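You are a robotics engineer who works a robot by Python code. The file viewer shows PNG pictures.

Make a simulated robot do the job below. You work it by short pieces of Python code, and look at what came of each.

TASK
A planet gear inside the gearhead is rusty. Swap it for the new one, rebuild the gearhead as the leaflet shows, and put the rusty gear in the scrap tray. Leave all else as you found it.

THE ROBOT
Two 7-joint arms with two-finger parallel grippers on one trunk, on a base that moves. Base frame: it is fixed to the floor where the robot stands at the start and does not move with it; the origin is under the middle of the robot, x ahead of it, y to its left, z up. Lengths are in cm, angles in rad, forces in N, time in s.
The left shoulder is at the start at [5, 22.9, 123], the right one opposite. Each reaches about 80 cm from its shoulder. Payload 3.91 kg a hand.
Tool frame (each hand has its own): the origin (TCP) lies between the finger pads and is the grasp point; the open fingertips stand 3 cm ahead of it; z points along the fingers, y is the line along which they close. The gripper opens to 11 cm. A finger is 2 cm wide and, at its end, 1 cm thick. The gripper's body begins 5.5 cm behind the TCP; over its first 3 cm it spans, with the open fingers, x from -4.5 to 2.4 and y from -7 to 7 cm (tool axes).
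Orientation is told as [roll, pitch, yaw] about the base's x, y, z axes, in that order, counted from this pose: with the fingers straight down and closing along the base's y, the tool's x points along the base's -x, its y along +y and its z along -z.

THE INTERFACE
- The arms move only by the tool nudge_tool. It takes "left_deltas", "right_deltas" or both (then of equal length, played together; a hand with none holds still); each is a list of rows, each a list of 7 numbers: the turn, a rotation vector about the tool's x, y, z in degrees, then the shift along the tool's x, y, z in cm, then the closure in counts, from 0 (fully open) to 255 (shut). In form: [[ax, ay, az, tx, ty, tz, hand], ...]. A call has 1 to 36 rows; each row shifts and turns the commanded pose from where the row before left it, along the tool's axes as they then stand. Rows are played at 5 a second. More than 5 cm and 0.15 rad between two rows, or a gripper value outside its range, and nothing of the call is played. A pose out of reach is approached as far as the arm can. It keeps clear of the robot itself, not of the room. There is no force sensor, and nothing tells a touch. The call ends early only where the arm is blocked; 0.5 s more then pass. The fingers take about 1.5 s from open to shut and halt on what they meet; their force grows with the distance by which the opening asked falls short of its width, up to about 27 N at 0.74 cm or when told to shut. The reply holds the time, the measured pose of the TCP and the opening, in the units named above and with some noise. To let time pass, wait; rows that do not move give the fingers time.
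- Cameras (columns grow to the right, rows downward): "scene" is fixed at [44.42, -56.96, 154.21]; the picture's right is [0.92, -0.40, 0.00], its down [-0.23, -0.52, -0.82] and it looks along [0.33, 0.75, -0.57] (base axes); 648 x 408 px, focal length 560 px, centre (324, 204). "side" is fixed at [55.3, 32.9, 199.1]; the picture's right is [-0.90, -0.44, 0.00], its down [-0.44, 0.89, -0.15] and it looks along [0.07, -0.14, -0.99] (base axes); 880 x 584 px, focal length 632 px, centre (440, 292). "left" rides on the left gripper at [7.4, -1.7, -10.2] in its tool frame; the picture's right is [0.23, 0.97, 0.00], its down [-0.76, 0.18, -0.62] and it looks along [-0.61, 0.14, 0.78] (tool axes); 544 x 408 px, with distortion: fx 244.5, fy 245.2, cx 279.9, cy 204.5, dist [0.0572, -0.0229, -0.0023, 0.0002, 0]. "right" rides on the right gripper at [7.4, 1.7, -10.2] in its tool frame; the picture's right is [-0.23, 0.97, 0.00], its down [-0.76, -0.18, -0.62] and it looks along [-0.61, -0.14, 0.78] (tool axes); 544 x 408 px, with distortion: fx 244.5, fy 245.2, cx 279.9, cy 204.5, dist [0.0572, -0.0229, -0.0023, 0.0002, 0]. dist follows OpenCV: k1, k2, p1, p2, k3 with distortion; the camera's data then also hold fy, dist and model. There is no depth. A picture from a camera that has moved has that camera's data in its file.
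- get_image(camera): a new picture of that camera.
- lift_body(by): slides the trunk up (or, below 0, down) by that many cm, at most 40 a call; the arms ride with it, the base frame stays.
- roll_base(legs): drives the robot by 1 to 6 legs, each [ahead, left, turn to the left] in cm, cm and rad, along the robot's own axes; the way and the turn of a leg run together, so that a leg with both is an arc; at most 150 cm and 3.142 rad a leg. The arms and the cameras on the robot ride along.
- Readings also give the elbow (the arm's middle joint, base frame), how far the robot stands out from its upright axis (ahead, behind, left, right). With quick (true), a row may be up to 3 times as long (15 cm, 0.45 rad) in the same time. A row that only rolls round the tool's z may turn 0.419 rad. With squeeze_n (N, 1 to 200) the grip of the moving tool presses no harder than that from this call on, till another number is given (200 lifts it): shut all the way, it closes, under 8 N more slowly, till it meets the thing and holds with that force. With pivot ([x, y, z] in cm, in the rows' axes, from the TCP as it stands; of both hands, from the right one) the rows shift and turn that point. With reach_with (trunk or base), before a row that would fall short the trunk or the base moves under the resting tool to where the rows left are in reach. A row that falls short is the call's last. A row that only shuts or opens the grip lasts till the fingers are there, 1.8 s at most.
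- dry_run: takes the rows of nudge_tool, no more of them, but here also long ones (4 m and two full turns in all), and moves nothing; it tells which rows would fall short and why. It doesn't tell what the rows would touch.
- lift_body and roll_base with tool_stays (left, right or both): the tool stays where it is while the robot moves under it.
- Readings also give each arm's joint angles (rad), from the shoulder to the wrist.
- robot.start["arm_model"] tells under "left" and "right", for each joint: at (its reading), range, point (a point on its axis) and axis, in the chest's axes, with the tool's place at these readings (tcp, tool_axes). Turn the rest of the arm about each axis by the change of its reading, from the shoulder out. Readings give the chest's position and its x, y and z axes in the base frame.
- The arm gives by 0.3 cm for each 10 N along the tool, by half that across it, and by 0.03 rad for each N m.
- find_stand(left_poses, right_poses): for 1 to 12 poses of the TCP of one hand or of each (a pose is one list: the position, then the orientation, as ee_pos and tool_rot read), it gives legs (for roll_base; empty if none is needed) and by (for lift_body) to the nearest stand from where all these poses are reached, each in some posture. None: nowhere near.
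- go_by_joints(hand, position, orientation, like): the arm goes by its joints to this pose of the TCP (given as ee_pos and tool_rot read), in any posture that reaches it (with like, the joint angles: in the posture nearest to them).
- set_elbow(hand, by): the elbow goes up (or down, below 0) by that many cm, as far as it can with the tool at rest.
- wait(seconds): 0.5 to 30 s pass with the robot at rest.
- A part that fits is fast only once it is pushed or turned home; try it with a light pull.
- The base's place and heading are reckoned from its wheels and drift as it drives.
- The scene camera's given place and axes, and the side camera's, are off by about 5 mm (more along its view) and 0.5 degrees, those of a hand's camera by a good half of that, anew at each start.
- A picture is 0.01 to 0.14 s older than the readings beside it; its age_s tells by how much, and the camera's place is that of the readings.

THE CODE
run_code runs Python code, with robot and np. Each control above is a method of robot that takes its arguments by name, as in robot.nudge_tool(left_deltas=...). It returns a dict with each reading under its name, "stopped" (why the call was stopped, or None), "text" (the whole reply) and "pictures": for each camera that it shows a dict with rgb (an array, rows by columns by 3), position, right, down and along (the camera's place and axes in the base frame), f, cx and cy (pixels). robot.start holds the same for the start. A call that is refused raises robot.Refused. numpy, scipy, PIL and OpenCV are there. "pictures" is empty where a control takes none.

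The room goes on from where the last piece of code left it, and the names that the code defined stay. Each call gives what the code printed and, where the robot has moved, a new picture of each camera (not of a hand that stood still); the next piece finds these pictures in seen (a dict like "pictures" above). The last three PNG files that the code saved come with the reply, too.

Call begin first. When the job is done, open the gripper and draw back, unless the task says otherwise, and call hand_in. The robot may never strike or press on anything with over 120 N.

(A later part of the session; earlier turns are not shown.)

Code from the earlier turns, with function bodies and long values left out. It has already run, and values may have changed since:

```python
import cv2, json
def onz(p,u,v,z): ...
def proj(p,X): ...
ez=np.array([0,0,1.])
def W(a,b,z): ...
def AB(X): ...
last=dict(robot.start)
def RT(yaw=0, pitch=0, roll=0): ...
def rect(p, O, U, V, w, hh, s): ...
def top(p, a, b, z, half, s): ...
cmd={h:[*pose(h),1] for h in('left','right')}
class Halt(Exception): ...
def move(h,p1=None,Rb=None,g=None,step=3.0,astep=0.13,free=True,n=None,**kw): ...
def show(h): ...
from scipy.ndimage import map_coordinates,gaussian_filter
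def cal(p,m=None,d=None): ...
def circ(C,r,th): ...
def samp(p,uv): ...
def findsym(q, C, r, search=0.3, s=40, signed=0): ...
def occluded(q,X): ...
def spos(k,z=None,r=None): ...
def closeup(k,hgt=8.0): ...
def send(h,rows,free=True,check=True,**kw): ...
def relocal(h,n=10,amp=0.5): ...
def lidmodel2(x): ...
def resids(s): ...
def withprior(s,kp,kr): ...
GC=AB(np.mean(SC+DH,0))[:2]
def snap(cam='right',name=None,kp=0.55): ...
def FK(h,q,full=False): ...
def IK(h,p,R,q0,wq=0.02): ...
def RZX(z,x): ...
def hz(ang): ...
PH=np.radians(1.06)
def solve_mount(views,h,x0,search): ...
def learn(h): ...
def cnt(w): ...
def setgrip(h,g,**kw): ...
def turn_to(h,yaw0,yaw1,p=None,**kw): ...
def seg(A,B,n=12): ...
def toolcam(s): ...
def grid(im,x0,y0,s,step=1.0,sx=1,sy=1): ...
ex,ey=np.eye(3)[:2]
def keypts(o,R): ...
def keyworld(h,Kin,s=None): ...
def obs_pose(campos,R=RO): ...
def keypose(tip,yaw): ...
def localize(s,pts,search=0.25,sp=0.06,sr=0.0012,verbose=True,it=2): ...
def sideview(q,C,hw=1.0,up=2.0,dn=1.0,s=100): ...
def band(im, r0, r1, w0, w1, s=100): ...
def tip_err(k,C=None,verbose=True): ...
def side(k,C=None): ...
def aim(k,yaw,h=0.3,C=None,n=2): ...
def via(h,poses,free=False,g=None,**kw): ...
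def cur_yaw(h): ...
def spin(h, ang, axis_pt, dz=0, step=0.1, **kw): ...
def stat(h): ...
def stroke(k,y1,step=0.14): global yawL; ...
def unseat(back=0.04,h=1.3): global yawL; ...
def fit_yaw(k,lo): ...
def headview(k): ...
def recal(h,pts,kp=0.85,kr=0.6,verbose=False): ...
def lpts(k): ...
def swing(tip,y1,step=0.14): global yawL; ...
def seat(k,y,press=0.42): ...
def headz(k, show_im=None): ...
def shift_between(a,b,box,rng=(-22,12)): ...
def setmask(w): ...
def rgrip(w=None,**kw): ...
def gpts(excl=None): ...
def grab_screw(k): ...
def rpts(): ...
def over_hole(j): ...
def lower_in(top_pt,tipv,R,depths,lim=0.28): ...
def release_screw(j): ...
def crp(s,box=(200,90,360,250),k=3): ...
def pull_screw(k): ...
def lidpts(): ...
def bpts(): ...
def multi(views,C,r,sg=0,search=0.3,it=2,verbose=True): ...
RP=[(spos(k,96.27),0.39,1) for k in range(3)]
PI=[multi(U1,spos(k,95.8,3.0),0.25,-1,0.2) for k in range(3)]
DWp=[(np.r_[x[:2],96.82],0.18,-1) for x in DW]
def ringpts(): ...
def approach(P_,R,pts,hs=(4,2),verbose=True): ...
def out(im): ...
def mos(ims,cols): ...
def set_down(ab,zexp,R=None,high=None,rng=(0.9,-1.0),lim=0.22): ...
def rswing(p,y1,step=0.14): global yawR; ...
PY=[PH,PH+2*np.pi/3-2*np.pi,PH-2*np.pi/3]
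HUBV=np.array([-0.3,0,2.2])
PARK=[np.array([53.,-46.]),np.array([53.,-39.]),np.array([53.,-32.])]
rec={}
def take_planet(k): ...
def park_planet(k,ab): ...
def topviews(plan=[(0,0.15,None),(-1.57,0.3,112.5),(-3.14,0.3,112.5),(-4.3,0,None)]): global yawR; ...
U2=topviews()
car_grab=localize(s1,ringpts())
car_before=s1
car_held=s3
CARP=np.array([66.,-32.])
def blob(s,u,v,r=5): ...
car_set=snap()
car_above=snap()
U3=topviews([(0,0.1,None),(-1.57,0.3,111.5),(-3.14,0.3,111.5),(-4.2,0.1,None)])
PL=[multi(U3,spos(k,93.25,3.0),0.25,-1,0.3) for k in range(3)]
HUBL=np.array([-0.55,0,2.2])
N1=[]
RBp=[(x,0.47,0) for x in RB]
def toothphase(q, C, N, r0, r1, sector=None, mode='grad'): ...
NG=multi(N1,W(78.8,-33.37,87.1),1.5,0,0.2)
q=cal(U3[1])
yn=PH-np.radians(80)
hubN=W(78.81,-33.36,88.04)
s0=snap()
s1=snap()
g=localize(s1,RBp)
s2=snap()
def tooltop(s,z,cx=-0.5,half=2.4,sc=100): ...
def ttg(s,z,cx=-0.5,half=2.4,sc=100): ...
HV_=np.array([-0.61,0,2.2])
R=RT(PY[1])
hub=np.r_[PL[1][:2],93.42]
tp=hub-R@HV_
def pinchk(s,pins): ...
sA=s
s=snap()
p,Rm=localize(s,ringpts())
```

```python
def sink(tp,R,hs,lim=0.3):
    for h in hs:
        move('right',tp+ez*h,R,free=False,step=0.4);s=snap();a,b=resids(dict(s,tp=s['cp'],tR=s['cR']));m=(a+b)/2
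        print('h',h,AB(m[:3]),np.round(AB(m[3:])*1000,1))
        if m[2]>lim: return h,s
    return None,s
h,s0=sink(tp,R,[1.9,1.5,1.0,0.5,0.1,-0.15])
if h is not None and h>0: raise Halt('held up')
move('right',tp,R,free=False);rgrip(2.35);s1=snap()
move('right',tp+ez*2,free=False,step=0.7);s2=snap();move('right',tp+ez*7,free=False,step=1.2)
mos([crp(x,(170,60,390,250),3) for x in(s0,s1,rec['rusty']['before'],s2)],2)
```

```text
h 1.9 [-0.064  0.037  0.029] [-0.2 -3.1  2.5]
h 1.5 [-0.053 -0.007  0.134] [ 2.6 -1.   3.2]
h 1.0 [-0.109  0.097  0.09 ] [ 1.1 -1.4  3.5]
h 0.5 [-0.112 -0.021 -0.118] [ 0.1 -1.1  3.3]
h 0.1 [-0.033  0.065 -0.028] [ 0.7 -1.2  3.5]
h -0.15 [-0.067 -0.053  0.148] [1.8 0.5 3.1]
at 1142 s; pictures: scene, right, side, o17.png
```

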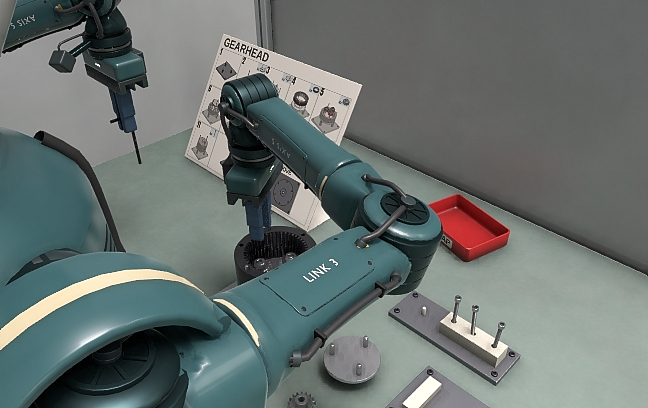

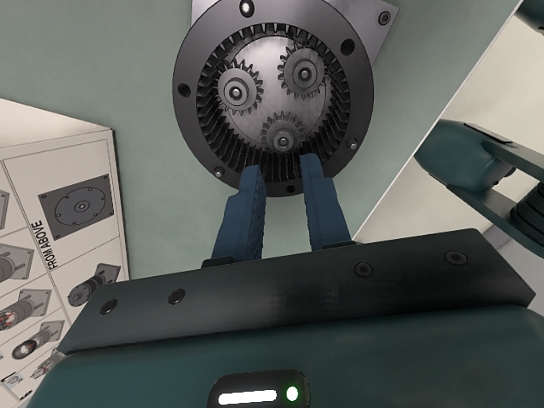

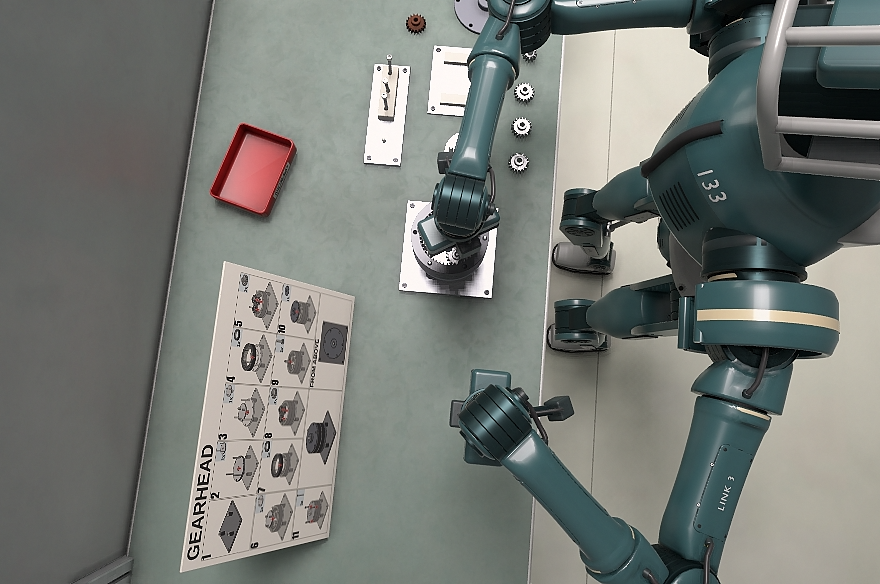

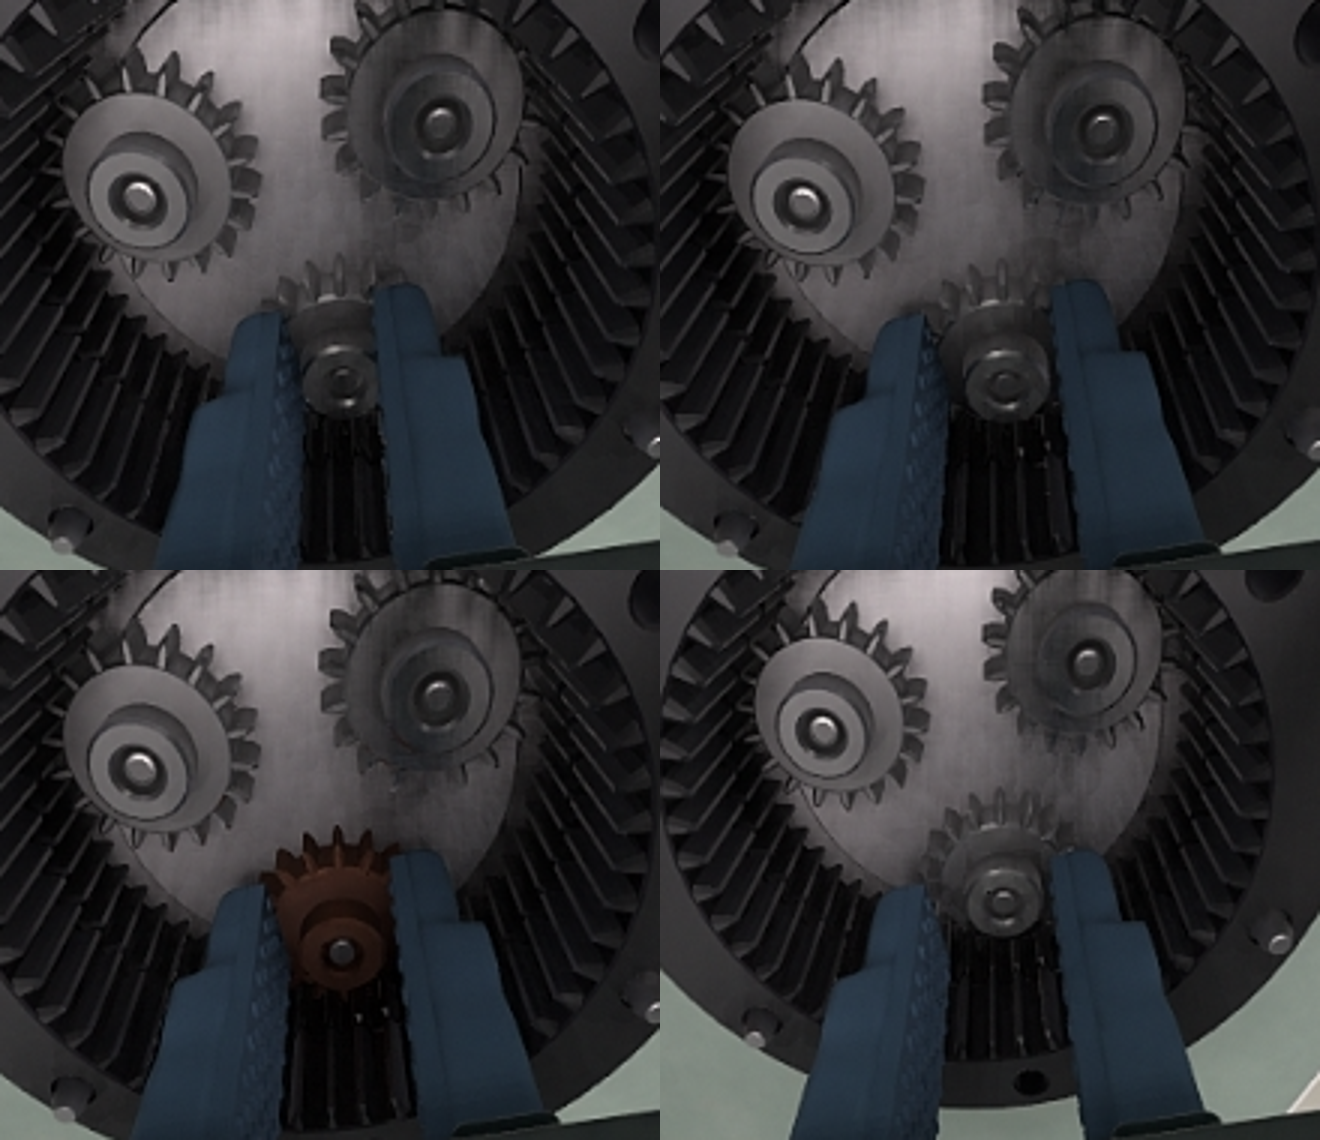

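```python
rgrip(11)
U4=topviews([(-4.2,0.1,None),(-3.14,0.3,111.5),(-1.57,0.3,111.5),(0,0.1,None)])
PL2=[multi(U4,PL[k],0.25,-1,0.2) for k in range(3)];_=[multi(U4,PL[k]+ez*0.08,0.87,0,0.2) for k in range(3)]
q=cal(U4[2])
for k in range(3): print(k,toothphase(q,np.r_[PL2[k][:2],92.3],18,1.75,1.95,(PH+k*2*np.pi/3+np.pi,1.6)))
out(top(q,*GC,92.45,5.6,70))
move('right',W(66,-22,105),RT(PH),free=False);yawR=PH;rgrip(1.6)
move('right',W(*CARP,99),RT(PH),free=False);relocal('right',6)
move('right',W(*CARP,95),RT(PH),free=False);s=snap()
def carpins(s,z):
    o=[]
    for k in(1,2):
        t=PH+k*2*np.pi/3;C=W(CARP[0]-3+3*np.cos(t),CARP[1]-0.055+3*np.sin(t),z);f=findsym(cal(s),C,0.25,0.35,signed=-1);o.append(AB(f[0]))
    return o
print(carpins(s,89.62),carpins(car_above,89.62),carpins(car_set,89.62))
mos([crp(x,(170,20,390,240),3) for x in(car_above,s)],2)
```

```text
[ 67.469 -14.139  93.277] [0.   0.01 0.01 0.01]
[ 62.906 -11.649  93.308] [0.02 0.02 0.01 0.02]
[ 63.042 -16.842  93.27 ] [0.01 0.01 0.   0.01]
[ 67.444 -14.084  93.491] [0.09 0.07 0.07 0.06]
[ 62.89  -11.652  93.243] [0.09 0.07 0.06 0.1 ]
[ 63.073 -16.767  93.572] [0.01 0.02 0.02 0.03]
0 (np.float64(1.3415649668030643), np.float64(0.42126040014565214))
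1 (np.float64(0.9972535660991085), np.float64(0.5414551441999186))
2 (np.float64(0.8826251184075636), np.float64(0.38149950987989806))
relocal [ 0.01   0.106 -0.153] [0.072 0.081 0.06 ] [-2.965  1.436 -0.369]
[array([ 61.546, -29.704,  89.62 ]), array([ 61.605, -34.837,  89.62 ])] [array([ 61.565, -29.66 ,  89.62 ]), array([ 61.636, -34.793,  89.62 ])] [array([ 61.508, -29.635,  89.62 ]), array([ 61.58 , -34.724,  89.62 ])]
at 1161 s; pictures: scene, right, side, o18.png, o19.png
```

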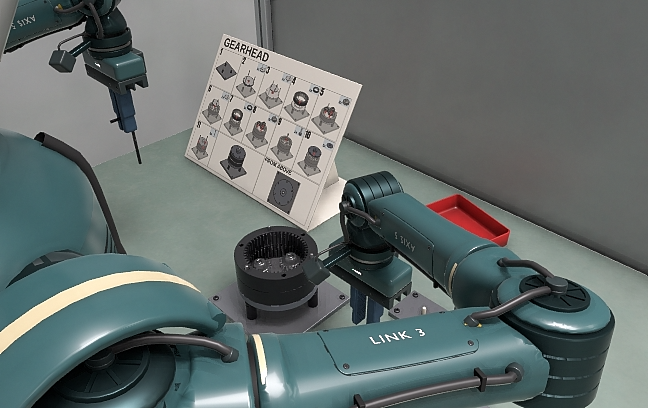

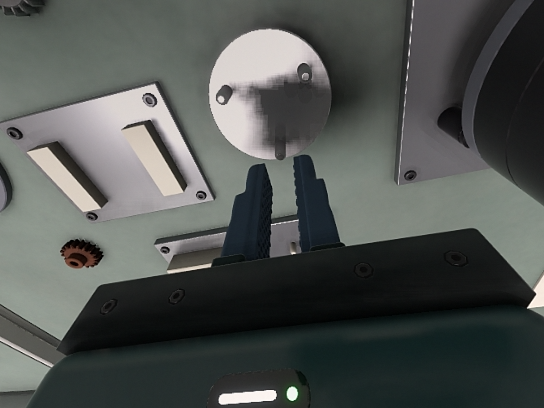

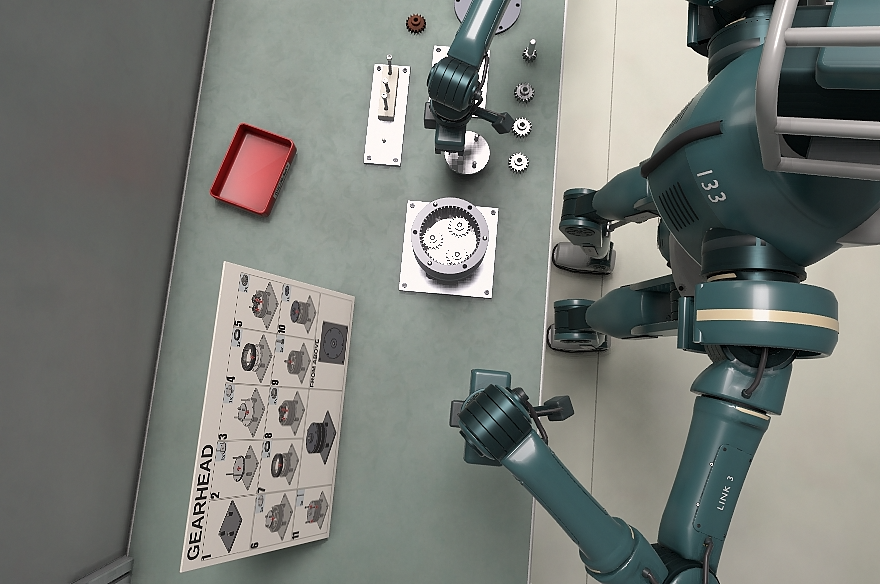

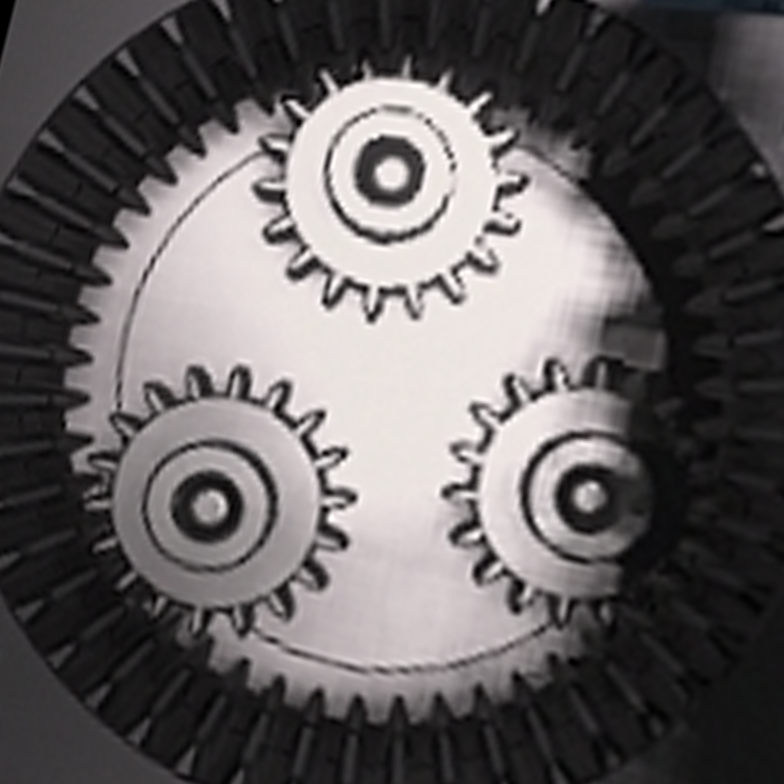

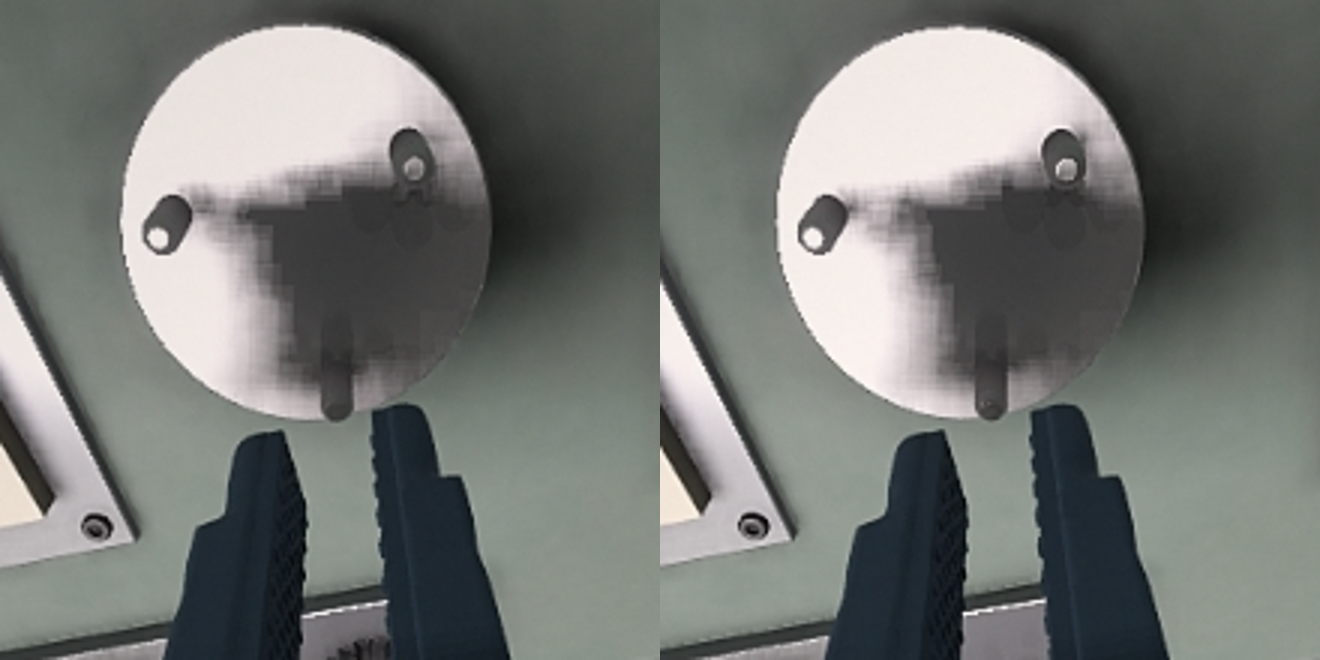

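```python
tp=W(66.06,-32.2,90.93);R=RT(PH)
move('right',tp+ez*2.2,R,free=False);move('right',tp,R,free=False,step=0.8);stat('right');s0=snap();print(rgrip());s1=snap()
move('right',tp+ez*1,free=False,n=3);move('right',tp+ez*4,free=False,step=1);s2=snap()
def inhand_pins(s,z=1.26):
    q=toolcam(s);o=[]
    for u in[(206.5,122),(315,94)]:
        c=blob(s,*u,4);c=blob(s,*c,4);o.append(onz(q,*c,z))
    return np.array(o)
for s in(car_before,car_held,s0,s1,s2): print(inhand_pins(s).ravel())
mos([crp(x,(170,20,390,240),3) for x in(car_held,s0,s2)],3)
```

```text
yaw 0.019 res [-0.083  0.126  0.13 ] mrad [ 0.9  4.  -2.5] w 1.6 q7 -1.929
0.75
[ 4.561 -2.627  1.26   4.672  2.419  1.26 ]
[ 4.544 -2.645  1.26   4.674  2.421  1.26 ]
[ 4.43  -2.586  1.26   4.59   2.563  1.26 ]
[ 4.48  -2.561  1.26   4.51   2.489  1.26 ]
[ 4.484 -2.565  1.26   4.513  2.498  1.26 ]
at 1165 s; pictures: scene, right, side, o20.png
```

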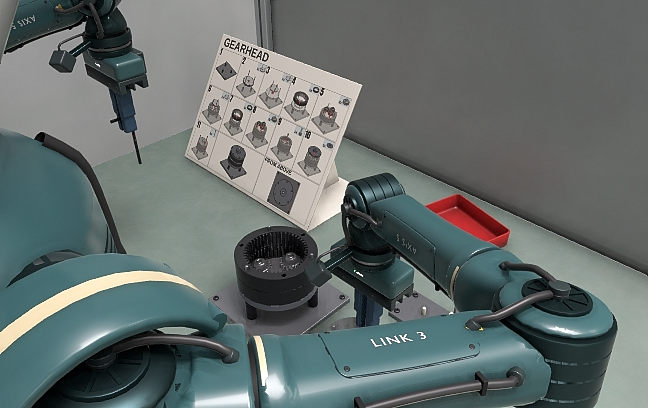

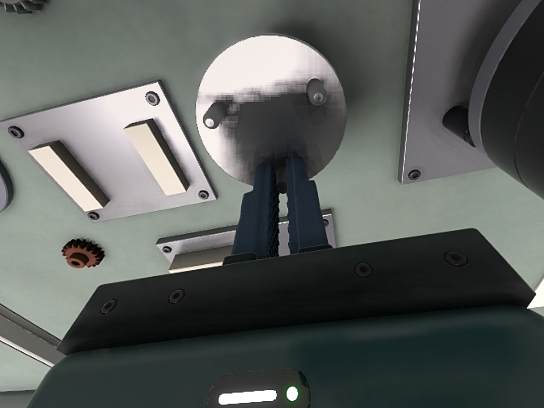

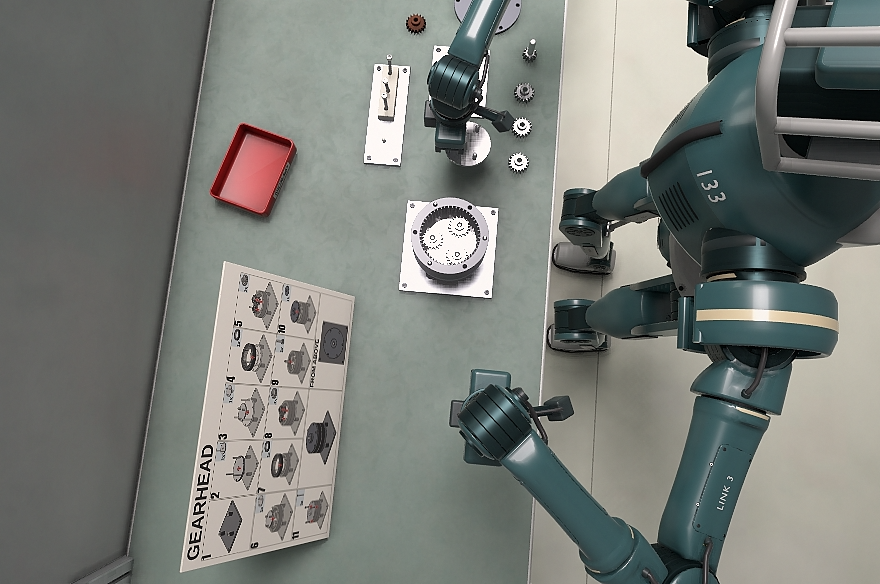

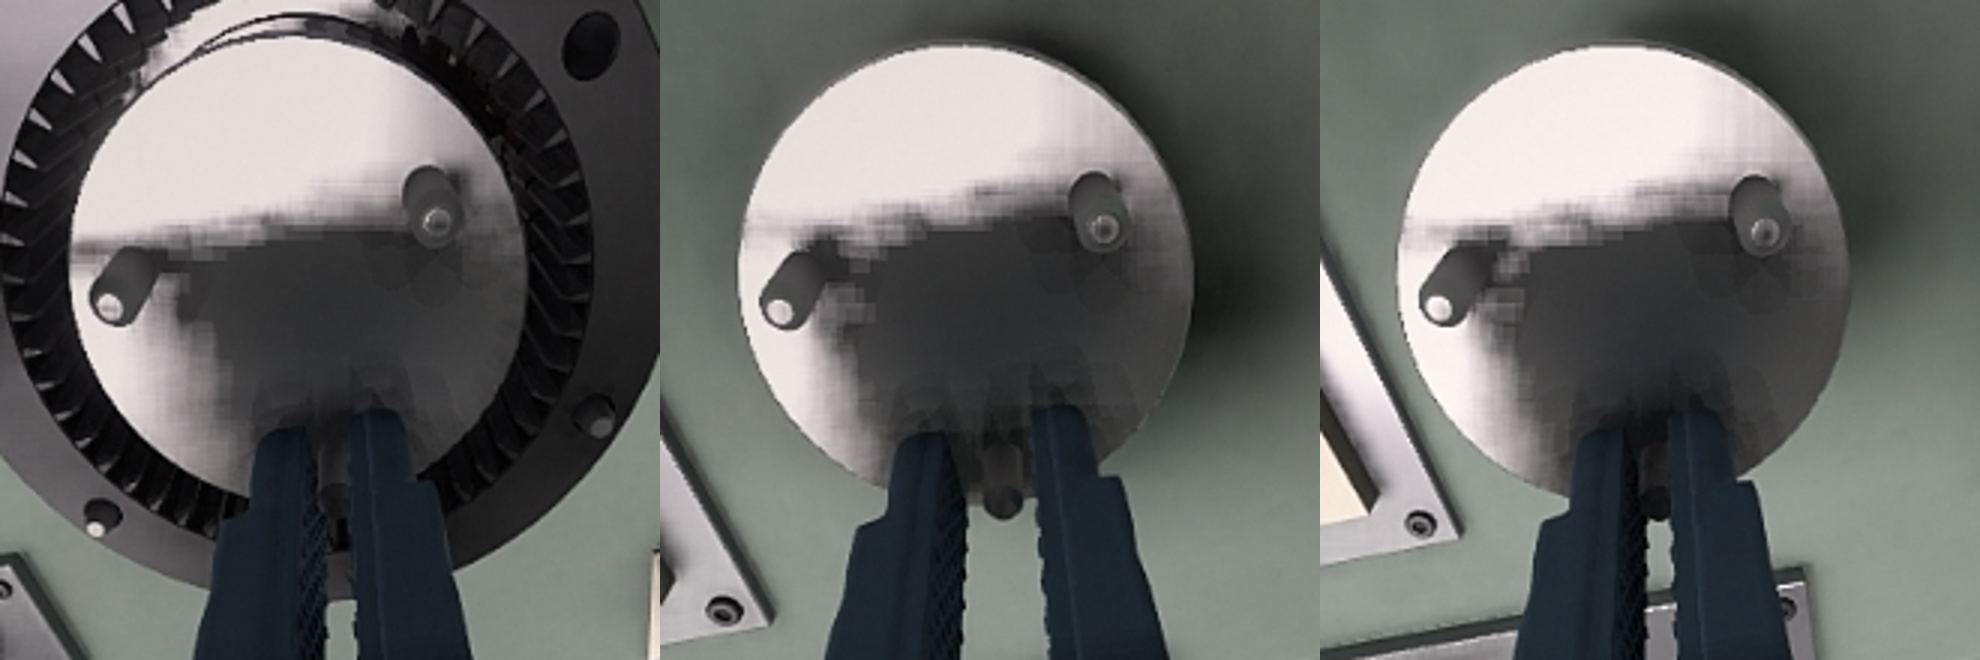

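```python
def carframe(s):
    p=inhand_pins(s);d=p[1]-p[0];d/=np.linalg.norm(d);n=np.array([d[1],-d[0],0]);return p.mean(0)-1.5*n,RZX([0,0,1],n)
c1,R1=carframe(car_before);c2,R2=carframe(s2);car_held2=s2
cw=car_grab[0]+car_grab[1]@c1+W(-0.04,-0.02,0);Rw=car_grab[1]@R1
x=AB((Rw@R2.T)[:,0]);yc=np.arctan2(-x[1],-x[0]);Rc_=RT(yc);tpc=cw-Rc_@c2;print(yc,AB(tpc))
move('right',W(66.06,-32.2,105.5),free=False,step=2);move('right',tpc+ez*8,Rc_,free=False,step=2);yawR=yc
cp=[RP[1],RP[2],DWp[0],DWp[2]]
recal('right',cp+[DWp[1]],verbose=True);s0=snap()
move('right',tpc+ez*4,Rc_,free=False,step=1);recal('right',cp,kp=0.6,verbose=True)
move('right',tpc+ez*2.2,Rc_,free=False,step=1);p,Rm,s=recal('right',cp,kp=0.5,verbose=True);print(AB(p-tpc))
move('right',tpc+ez*1.4,Rc_,free=False);s=snap();p,Rm=localize(s,cp);print(AB(p-tpc))
h,s1=sink(tpc,Rc_,[1.0,0.75,0.5,0.25,0.05,-0.15],lim=0.25)
print(inhand_pins(s1).ravel())
mos([crp(x,(150,20,410,250),3) for x in(s0,s1,car_before)],3)
```

```text
0.032052715924342216 [ 67.38  -14.124  97.265]
loc [-0.01   0.041 -0.049] [ 0.191  0.098 -0.546] [0.2 0.1 0.7 1.3]
loc [ 0.042 -0.    -0.053] [-0.178 -0.1   -0.027] [0.2 0.1 0.5 0.3]
loc [-0.054 -0.028 -0.043] [-0.407  0.13   0.557] [0.1 0.2 0.9 0.4]
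[-0.021 -0.091  2.208]
loc [ 0.051 -0.05  -0.017] [-0.348  0.009  0.041] [0.1 0.2 1.  0.3]
[ 0.055 -0.04   1.386]
h 1.0 [-0.03   0.068  0.066] [1.3 0.7 0.4]
h 0.75 [ 0.003 -0.003  0.044] [0.5 0.8 0.4]
h 0.5 [0.024 0.133 0.008] [-0.6  0.8  0.6]
h 0.25 [-0.06  -0.005  0.024] [ 0.8  2.7 -1. ]
h 0.05 [-0.057 -0.006  0.041] [0.3 3.3 1.5]
h -0.15 [ 0.049 -0.035  0.22 ] [-1.1  5.4  2. ]
[ 4.477 -2.557  1.26   4.51   2.489  1.26 ]
at 1175 s; pictures: scene, right, side
```

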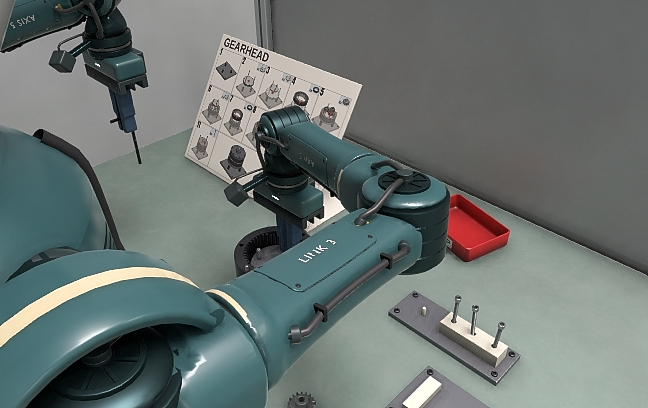

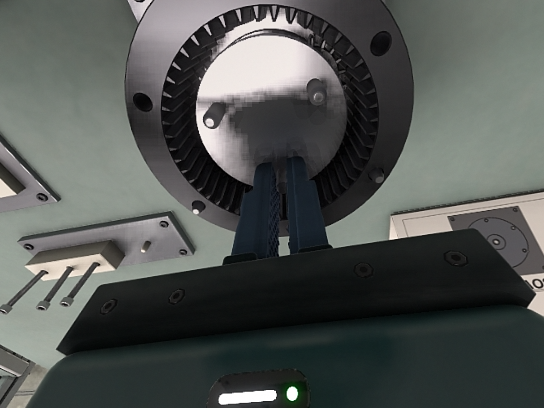

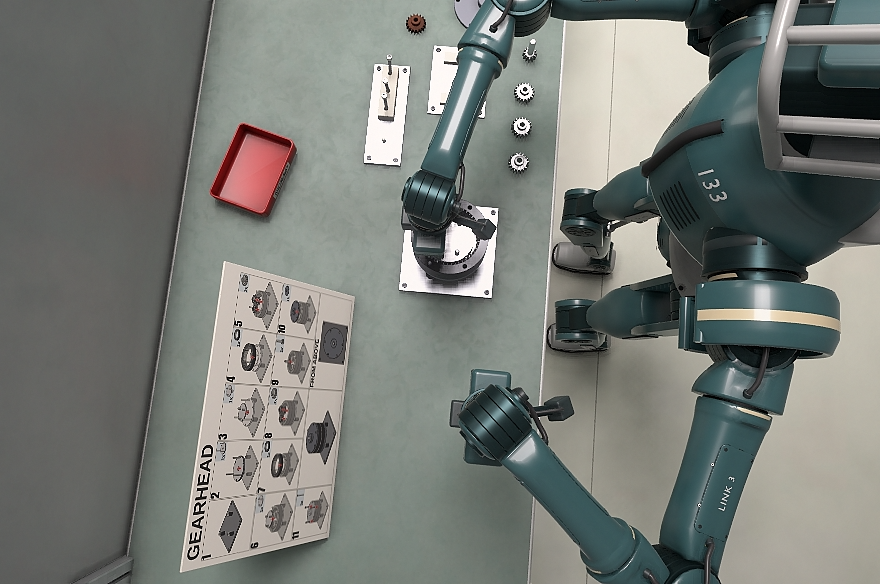

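```python
move('right',tpc+ez*0.08,Rc_,free=False);rgrip(1.6);s0=snap();move('right',tpc+ez*3,free=False,step=0.8);move('right',tpc+ez*6,free=False);rgrip(11)
U5=topviews([(0,0.1,None),(-1.57,0.3,112.5),(-3.14,0.3,112.5),(-4.2,0.1,None),(-3.14,-0.25,None)])
PI3=[multi(U5,np.r_[PI[k][:2],96.0],0.25,-1,0.3) for k in range(3)]
cc=np.mean([AB(p) for p in PI3],0);print(cc,[np.degrees(np.arctan2(*(AB(p)-cc)[1::-1])) for p in PI3])
out(top(cal(U5[1]),*GC,96,5.6,70))
```

```text
[ 67.531 -14.135  95.988] [0.02 0.02 0.01 0.03 0.01]
[ 62.97  -11.649  96.155] [0.09 0.   0.01 0.02 0.07]
[ 63.07  -16.842  95.971] [0.04 0.02 0.02 0.03 0.04]
[ 64.524 -14.209  96.038] [np.float64(1.4042336997138603), np.float64(121.26113730473628), np.float64(-118.89657414076756)]
at 1191 s; pictures: scene, right, side, o22.png
```

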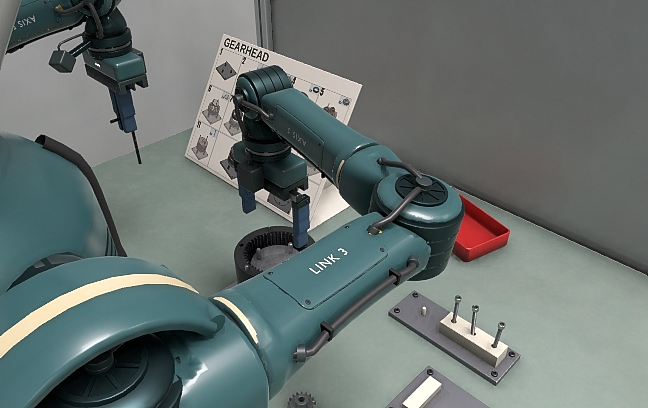

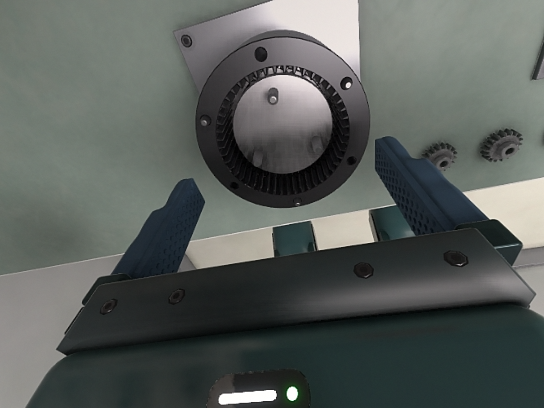

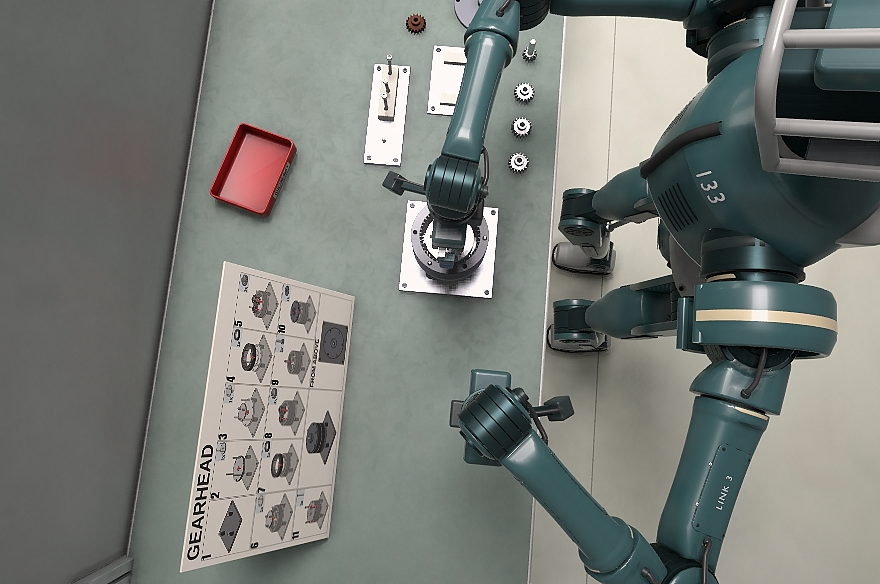

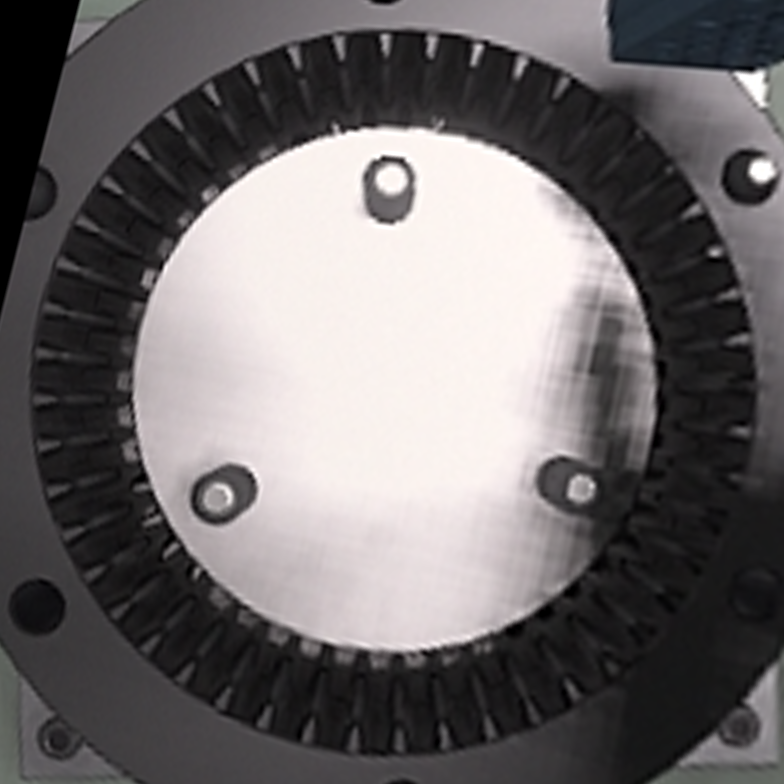

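```python
def inhand_gear(s,x0=-0.3):
    # hub centre and tooth phase in the tool's axes
    q=toolcam(s);sc=100;half=1.2;I=np.log(rect(q,np.array([x0+half,-half,2.22]),ey,-ex,2*half,2*half,sc).astype(np.float32).mean(2)+15);I=cv2.GaussianBlur(I,(0,0),2)
    gx=cv2.Sobel(I,cv2.CV_32F,1,0);gy=cv2.Sobel(I,cv2.CV_32F,0,1);o=np.arange(-40,41,1.);OX,OY=np.meshgrid(o,o);S_=0
    for r in(47,):
        for t in np.linspace(0,6.283,48,endpoint=False):
            mx=(half*sc+OX+r*np.cos(t)).astype(np.float32);my=(half*sc+OY+r*np.sin(t)).astype(np.float32)
            S_=S_+np.sqrt(np.clip(cv2.remap(gx,mx,my,1)*np.cos(t)+cv2.remap(gy,mx,my,1)*np.sin(t),0,None)+0.01)
    iy,ix=np.unravel_index(cv2.GaussianBlur(S_,(0,0),1.5).argmax(),S_.shape);return np.array([x0-o[iy]/sc,o[ix]/sc,2.2])
def repick_gear(ab,hv=HUBV,ztop=87.02,w=2.8):
    R=RT(0);move('right',np.r_[cmd['right'][0][:2],max(103,cmd['right'][0][2])],free=False);rswing(W(*ab,100),0.0);rgrip(w)
    move('right',W(*ab,94),R,free=False);s=snap(kp=0.8);C=W(ab[0]-hv[0],ab[1],ztop);f=findsym(cal(s),C,0.47,0.4,signed=1);C=f[0]
    cmd['right'][0]=cmd['right'][0]+0.7*(s['tp']-s['cp']);print('found',AB(C),'res',AB(s['tp']-s['cp']))
    tp=C-R@hv;move('right',tp+ez*1.6,R,free=False);move('right',tp,R,free=False,step=0.8);s0=snap();w=rgrip();stat('right')
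    move('right',tp+ez*1,free=False,n=2);move('right',tp+ez*6,free=False,step=1.5);s1=snap();hv2=inhand_gear(s1,hv[0]);print('width',w,'hub',hv2,'before',inhand_gear(s0,hv[0]))
    return s,s0,s1,hv2
def gearcheck(s,hv):
    im=ttg(s,3.2,hv[0],2.4,100);c=(240+hv[1]*100,240)
    for a in np.radians(np.arange(10,360,20)):
        cv2.circle(im,(int(c[0]+170*np.sin(a)),int(c[1]-170*np.cos(a))),2,(0,255,0),-1)
    return im
s,s0,s1,hv=repick_gear(PARK[0]);print(inhand_gear(rec[0]['held']))
mos([crp(s,(200,80,360,240),3),gearcheck(s0,hv),gearcheck(s1,hv),gearcheck(rec[0]['held'],inhand_gear(rec[0]['held']))],4)
```

```text
found [ 53.419 -46.056  87.02 ] res [-0.088 -0.038  0.157]
yaw -0.000 res [-0.047 -0.046  0.15 ] mrad [-2. -3. -1.] w 0.0 q7 -1.943
width 0.0 hub [-0.2 -0.4  2.2] before [-0.46  0.4   2.2 ]
[-0.33  0.03  2.2 ]
at 1203 s; pictures: scene, right, side, o23.png
```

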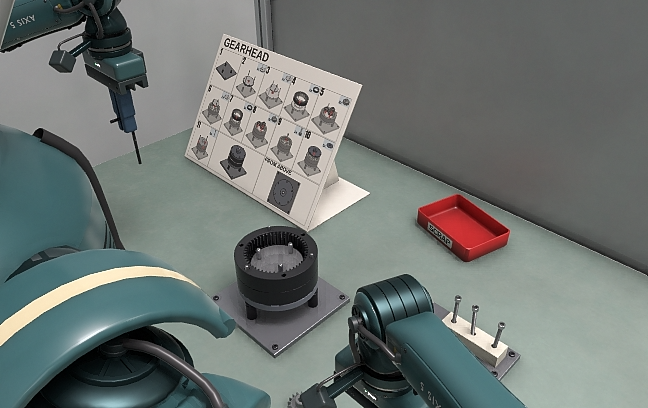

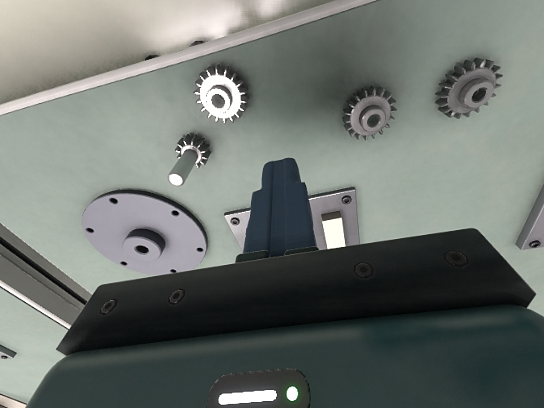

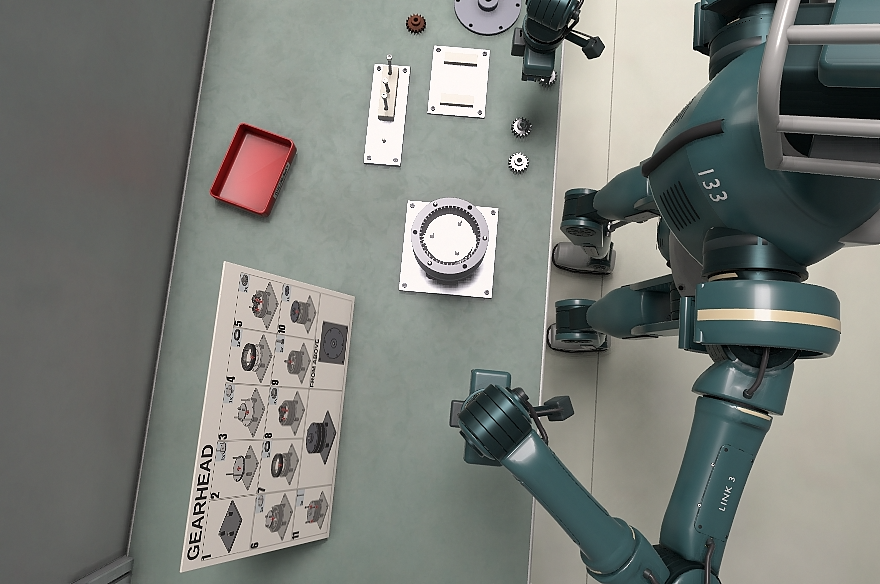

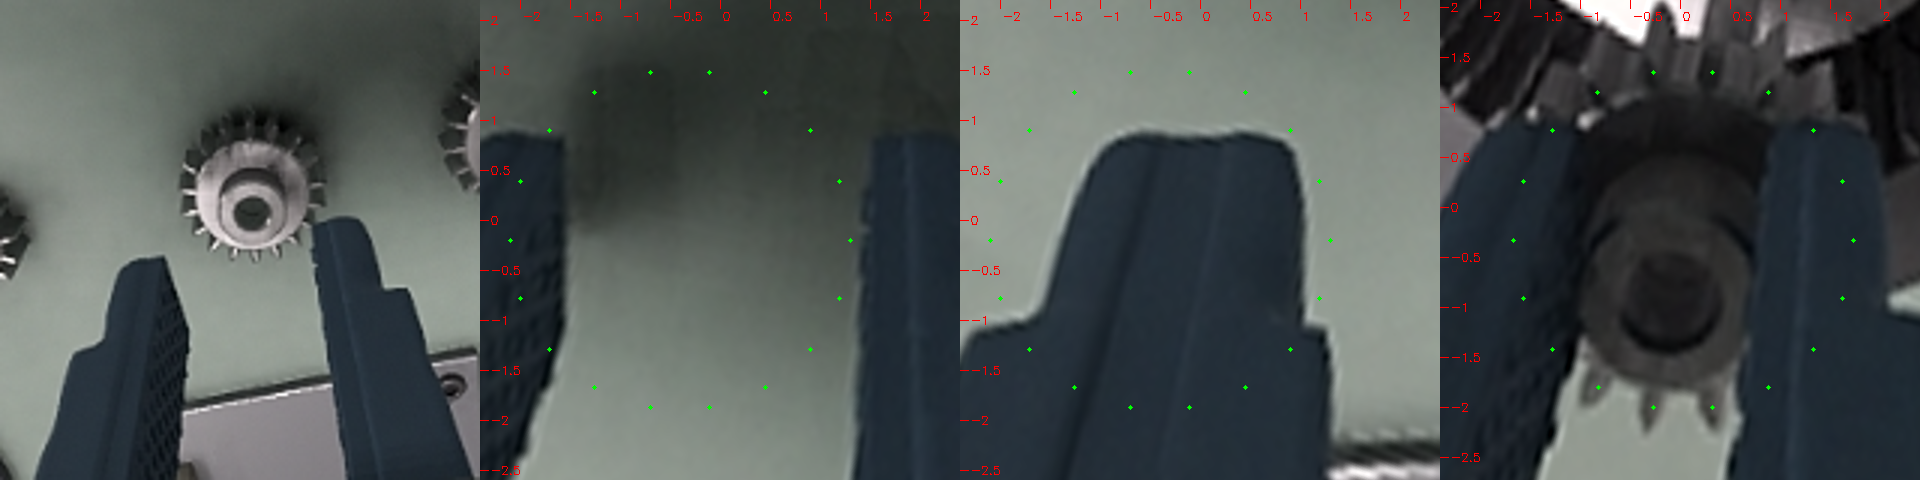

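```python
for nm,x in(('hover',s),('down',s0),('up',s1)):
    a,b=resids(dict(x,tp=x['cp'],tR=x['cR']));print(nm,AB(x['cp']),AB(a[:3]),AB(b[:3]),x['w'])
show('right');print(last['chest position'])
print(AB(onz(cal(s1),218,100,87.02)))
for k in(0,2,1,'rusty'):
    x=rec[k]['set'];a,b=resids(dict(x,tp=x['cp'],tR=x['cR']));print(k,AB(x['cp']),AB(a[:3]),AB(b[:3]),inhand_gear(x,-0.3 if k!='rusty' else -0.6),inhand_gear(rec[k]['held'],-0.3 if k!='rusty' else -0.6))
mos([s['rgb'][:300],s0['rgb'][:300],s1['rgb'][:300],rec[0]['set']['rgb'][:300]],2)
```

```text
hover [ 53. -46.  94.] [-0.023 -0.044  0.27 ] [-0.198 -0.051  0.121] 2.85
down [ 53.119 -46.056  89.22 ] [-0.058 -0.074  0.14 ] [0.163 0.137 0.09 ] 2.85
up [ 53.119 -46.056  95.22 ] [-0.119 -0.039  0.1  ] [0.002 0.281 0.095] 0.0
right cmd [ 53.119 -46.056  95.22 ] res [-0.119 -0.039  0.1  ] [-0.002 -0.003 -0.001] w 0.0 q [ 1.288  1.197 -1.63   2.347 -1.874  1.417 -1.951] t 1203.2
[28.53, -12.23, 123.35]
[ 49.311 -49.793  87.02 ]
0 [ 53.    -46.     89.445] [ 0.135 -0.16  -0.025] [ 0.144 -0.085 -0.117] [-0.32  0.05  2.2 ] [-0.33  0.03  2.2 ]
2 [ 53.   -39.    89.17] [ 0.094 -0.029 -0.05 ] [-0.009  0.065  0.093] [-0.29  0.05  2.2 ] [-0.32  0.02  2.2 ]
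1 [ 53.   -32.    89.01] [-0.05   0.002  0.2  ] [-0.154  0.077  0.209] [-0.31  0.03  2.2 ] [-0.34  0.    2.2 ]
rusty [ 75.  -58.   89.5] [-0.092  0.046 -0.02 ] [-0.097  0.103 -0.077] [-0.57  0.02  2.2 ] [-0.67  0.04  2.2 ]
at 1203 s; pictures: o24.png
```

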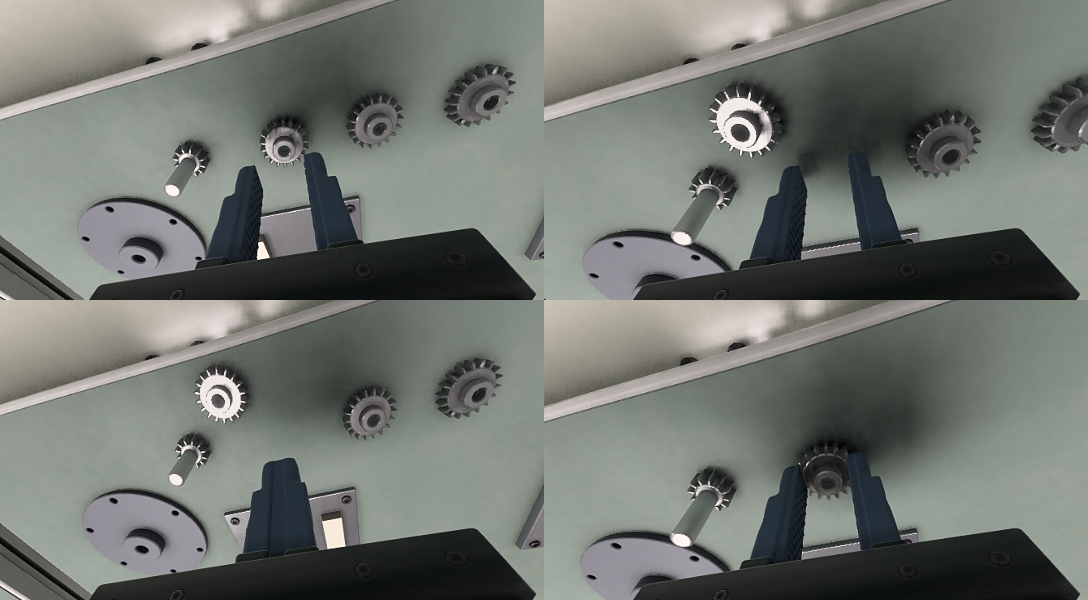

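```python
def look_gear(ab,yaw=0.0,h=95.0,ztop=87.02,back=1.5):
    R=RT(yaw);rgrip(7);move('right',W(ab[0],ab[1],h)-R[:,0]*back,R,free=False,step=1.5);s=snap(kp=0.8)
    C=findsym(cal(s),W(*ab,ztop),0.47,0.5,signed=1)[0];C2=findsym(cal(s),C-ez*0.97,1.5,0.2)
    ph,amp=toothphase(cal(s),C-ez*0.97,18,1.62,1.85);im=top(cal(s),*AB(C)[:2],ztop-0.97,2.4,100)
    for a in np.radians(ph+np.arange(0,360,20)): cv2.circle(im,(int(240-210*np.sin(a)),int(240-210*np.cos(a))),2,(0,255,0),-1)
    print('hub',AB(C),'face',None if C2 is None else AB(C2[0]),'tooth at',round(ph,1),round(amp,2),'res',AB(s['tp']-s['cp']),last['chest position'])
    return C,ph,s,im
C,ph,s,im=look_gear((49.3,-49.8));show('right')
mos([im,crp(s,(200,40,360,200),3)],2)
```

```text
hub [ 49.331 -49.844  87.02 ] face [ 49.375 -49.812  86.05 ] tooth at 7.8 0.24 res [0.012 0.075 0.068] [28.54, -12.22, 123.35]
right cmd [ 50.8 -49.8  95. ] res [0.022 0.112 0.06 ] [-0.002 -0.003 -0.001] w 7.01 q [ 1.262  1.374 -1.639  2.403 -1.894  1.37  -2.063] t 1205.7
at 1206 s; pictures: scene, right, side, o25.png
```

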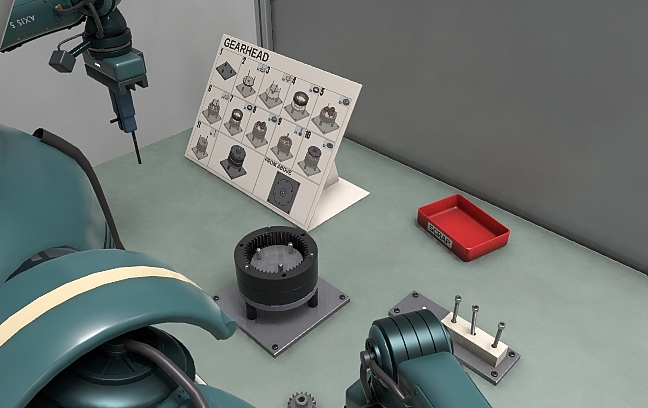

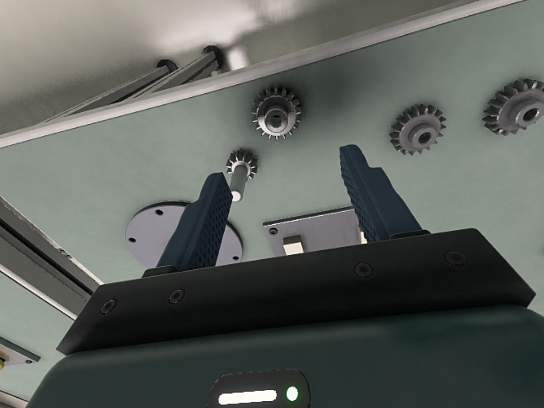

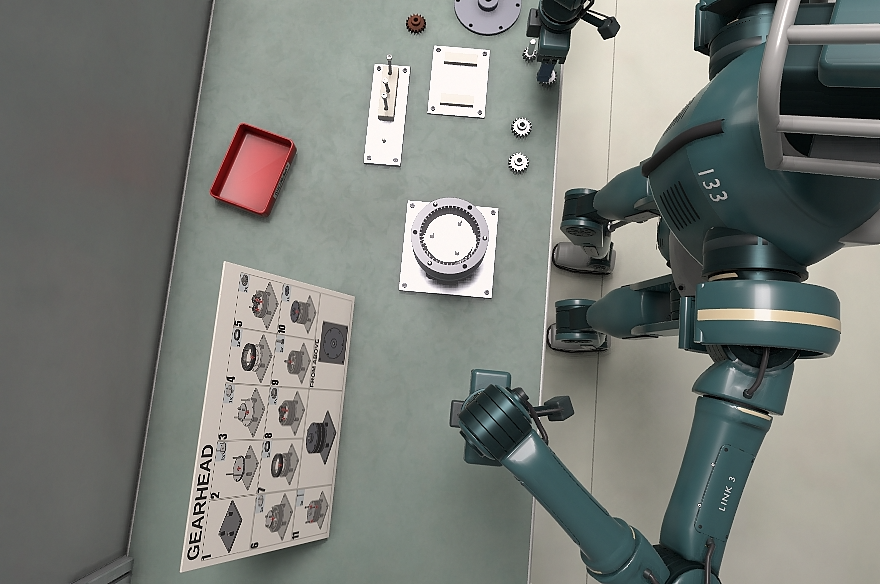

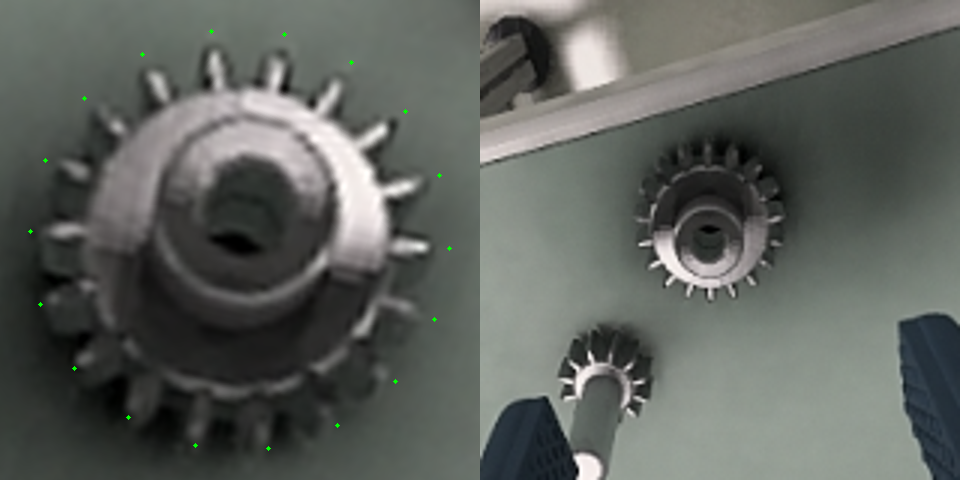

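```python
HG=np.array([-0.3,0,2.25])
def pick_gear(C,ph,yaw_near,hv=HG):
    global yawR
    gap=np.radians(ph+10);yaw=yaw_near+((gap-yaw_near+np.pi/18)%(np.pi/9)-np.pi/18);R=RT(yaw);tp=C-R@hv
    rgrip(4.7);move('right',tp+ez*4,R,free=False,step=1);yawR=yaw
    for h in(2.2,1.2,0.6,0.25,0.0):
        move('right',tp+ez*h,R,free=False,step=0.35);s0=snap();a,b=resids(dict(s0,tp=s0['cp'],tR=s0['cR']));print(h,AB((a+b)[:3]/2),last['chest position'][2],inhand_gear(s0,hv[0]) if h==0 else '')
    w=rgrip(2.6);w=rgrip();print('width',w)
    if not 1.5<w<1.85: raise Halt('bad grip')
    move('right',tp+ez*1,free=False,step=0.4);move('right',tp+ez*6,free=False,step=1.0);s1=snap();hv2=inhand_gear(s1,hv[0]);print('hub',hv2)
    return s0,s1,hv2
def gearcheck(s,hv,z=3.2):
    im=ttg(s,z,hv[0],2.4,100);c=(240+hv[1]*100,240)
    for a in np.radians(np.arange(10,360,20)):
        cv2.circle(im,(int(c[0]+205*np.sin(a)),int(c[1]-205*np.cos(a))),2,(0,255,0),-1)
    return im
s0,s1,hv=pick_gear(C,ph,-0.73)
mos([crp(s0,(200,80,360,240),3),gearcheck(s0,inhand_gear(s0)),gearcheck(s1,hv),gearcheck(rec[0]['held'],inhand_gear(rec[0]['held']))],4)
```

```text
2.2 [-0.011  0.105  0.066] 123.35 
1.2 [0.039 0.07  0.04 ] 123.35 
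0.6 [0.035 0.125 0.135] 123.35 
0.25 [0.058 0.091 0.179] 123.35 
0.0 [-0.001  0.052  0.08 ] 123.15 [-0.29 -0.01  2.2 ]
width 1.71
hub [-0.3   0.02  2.2 ]
at 1217 s; pictures: scene, right, side, o26.png
```

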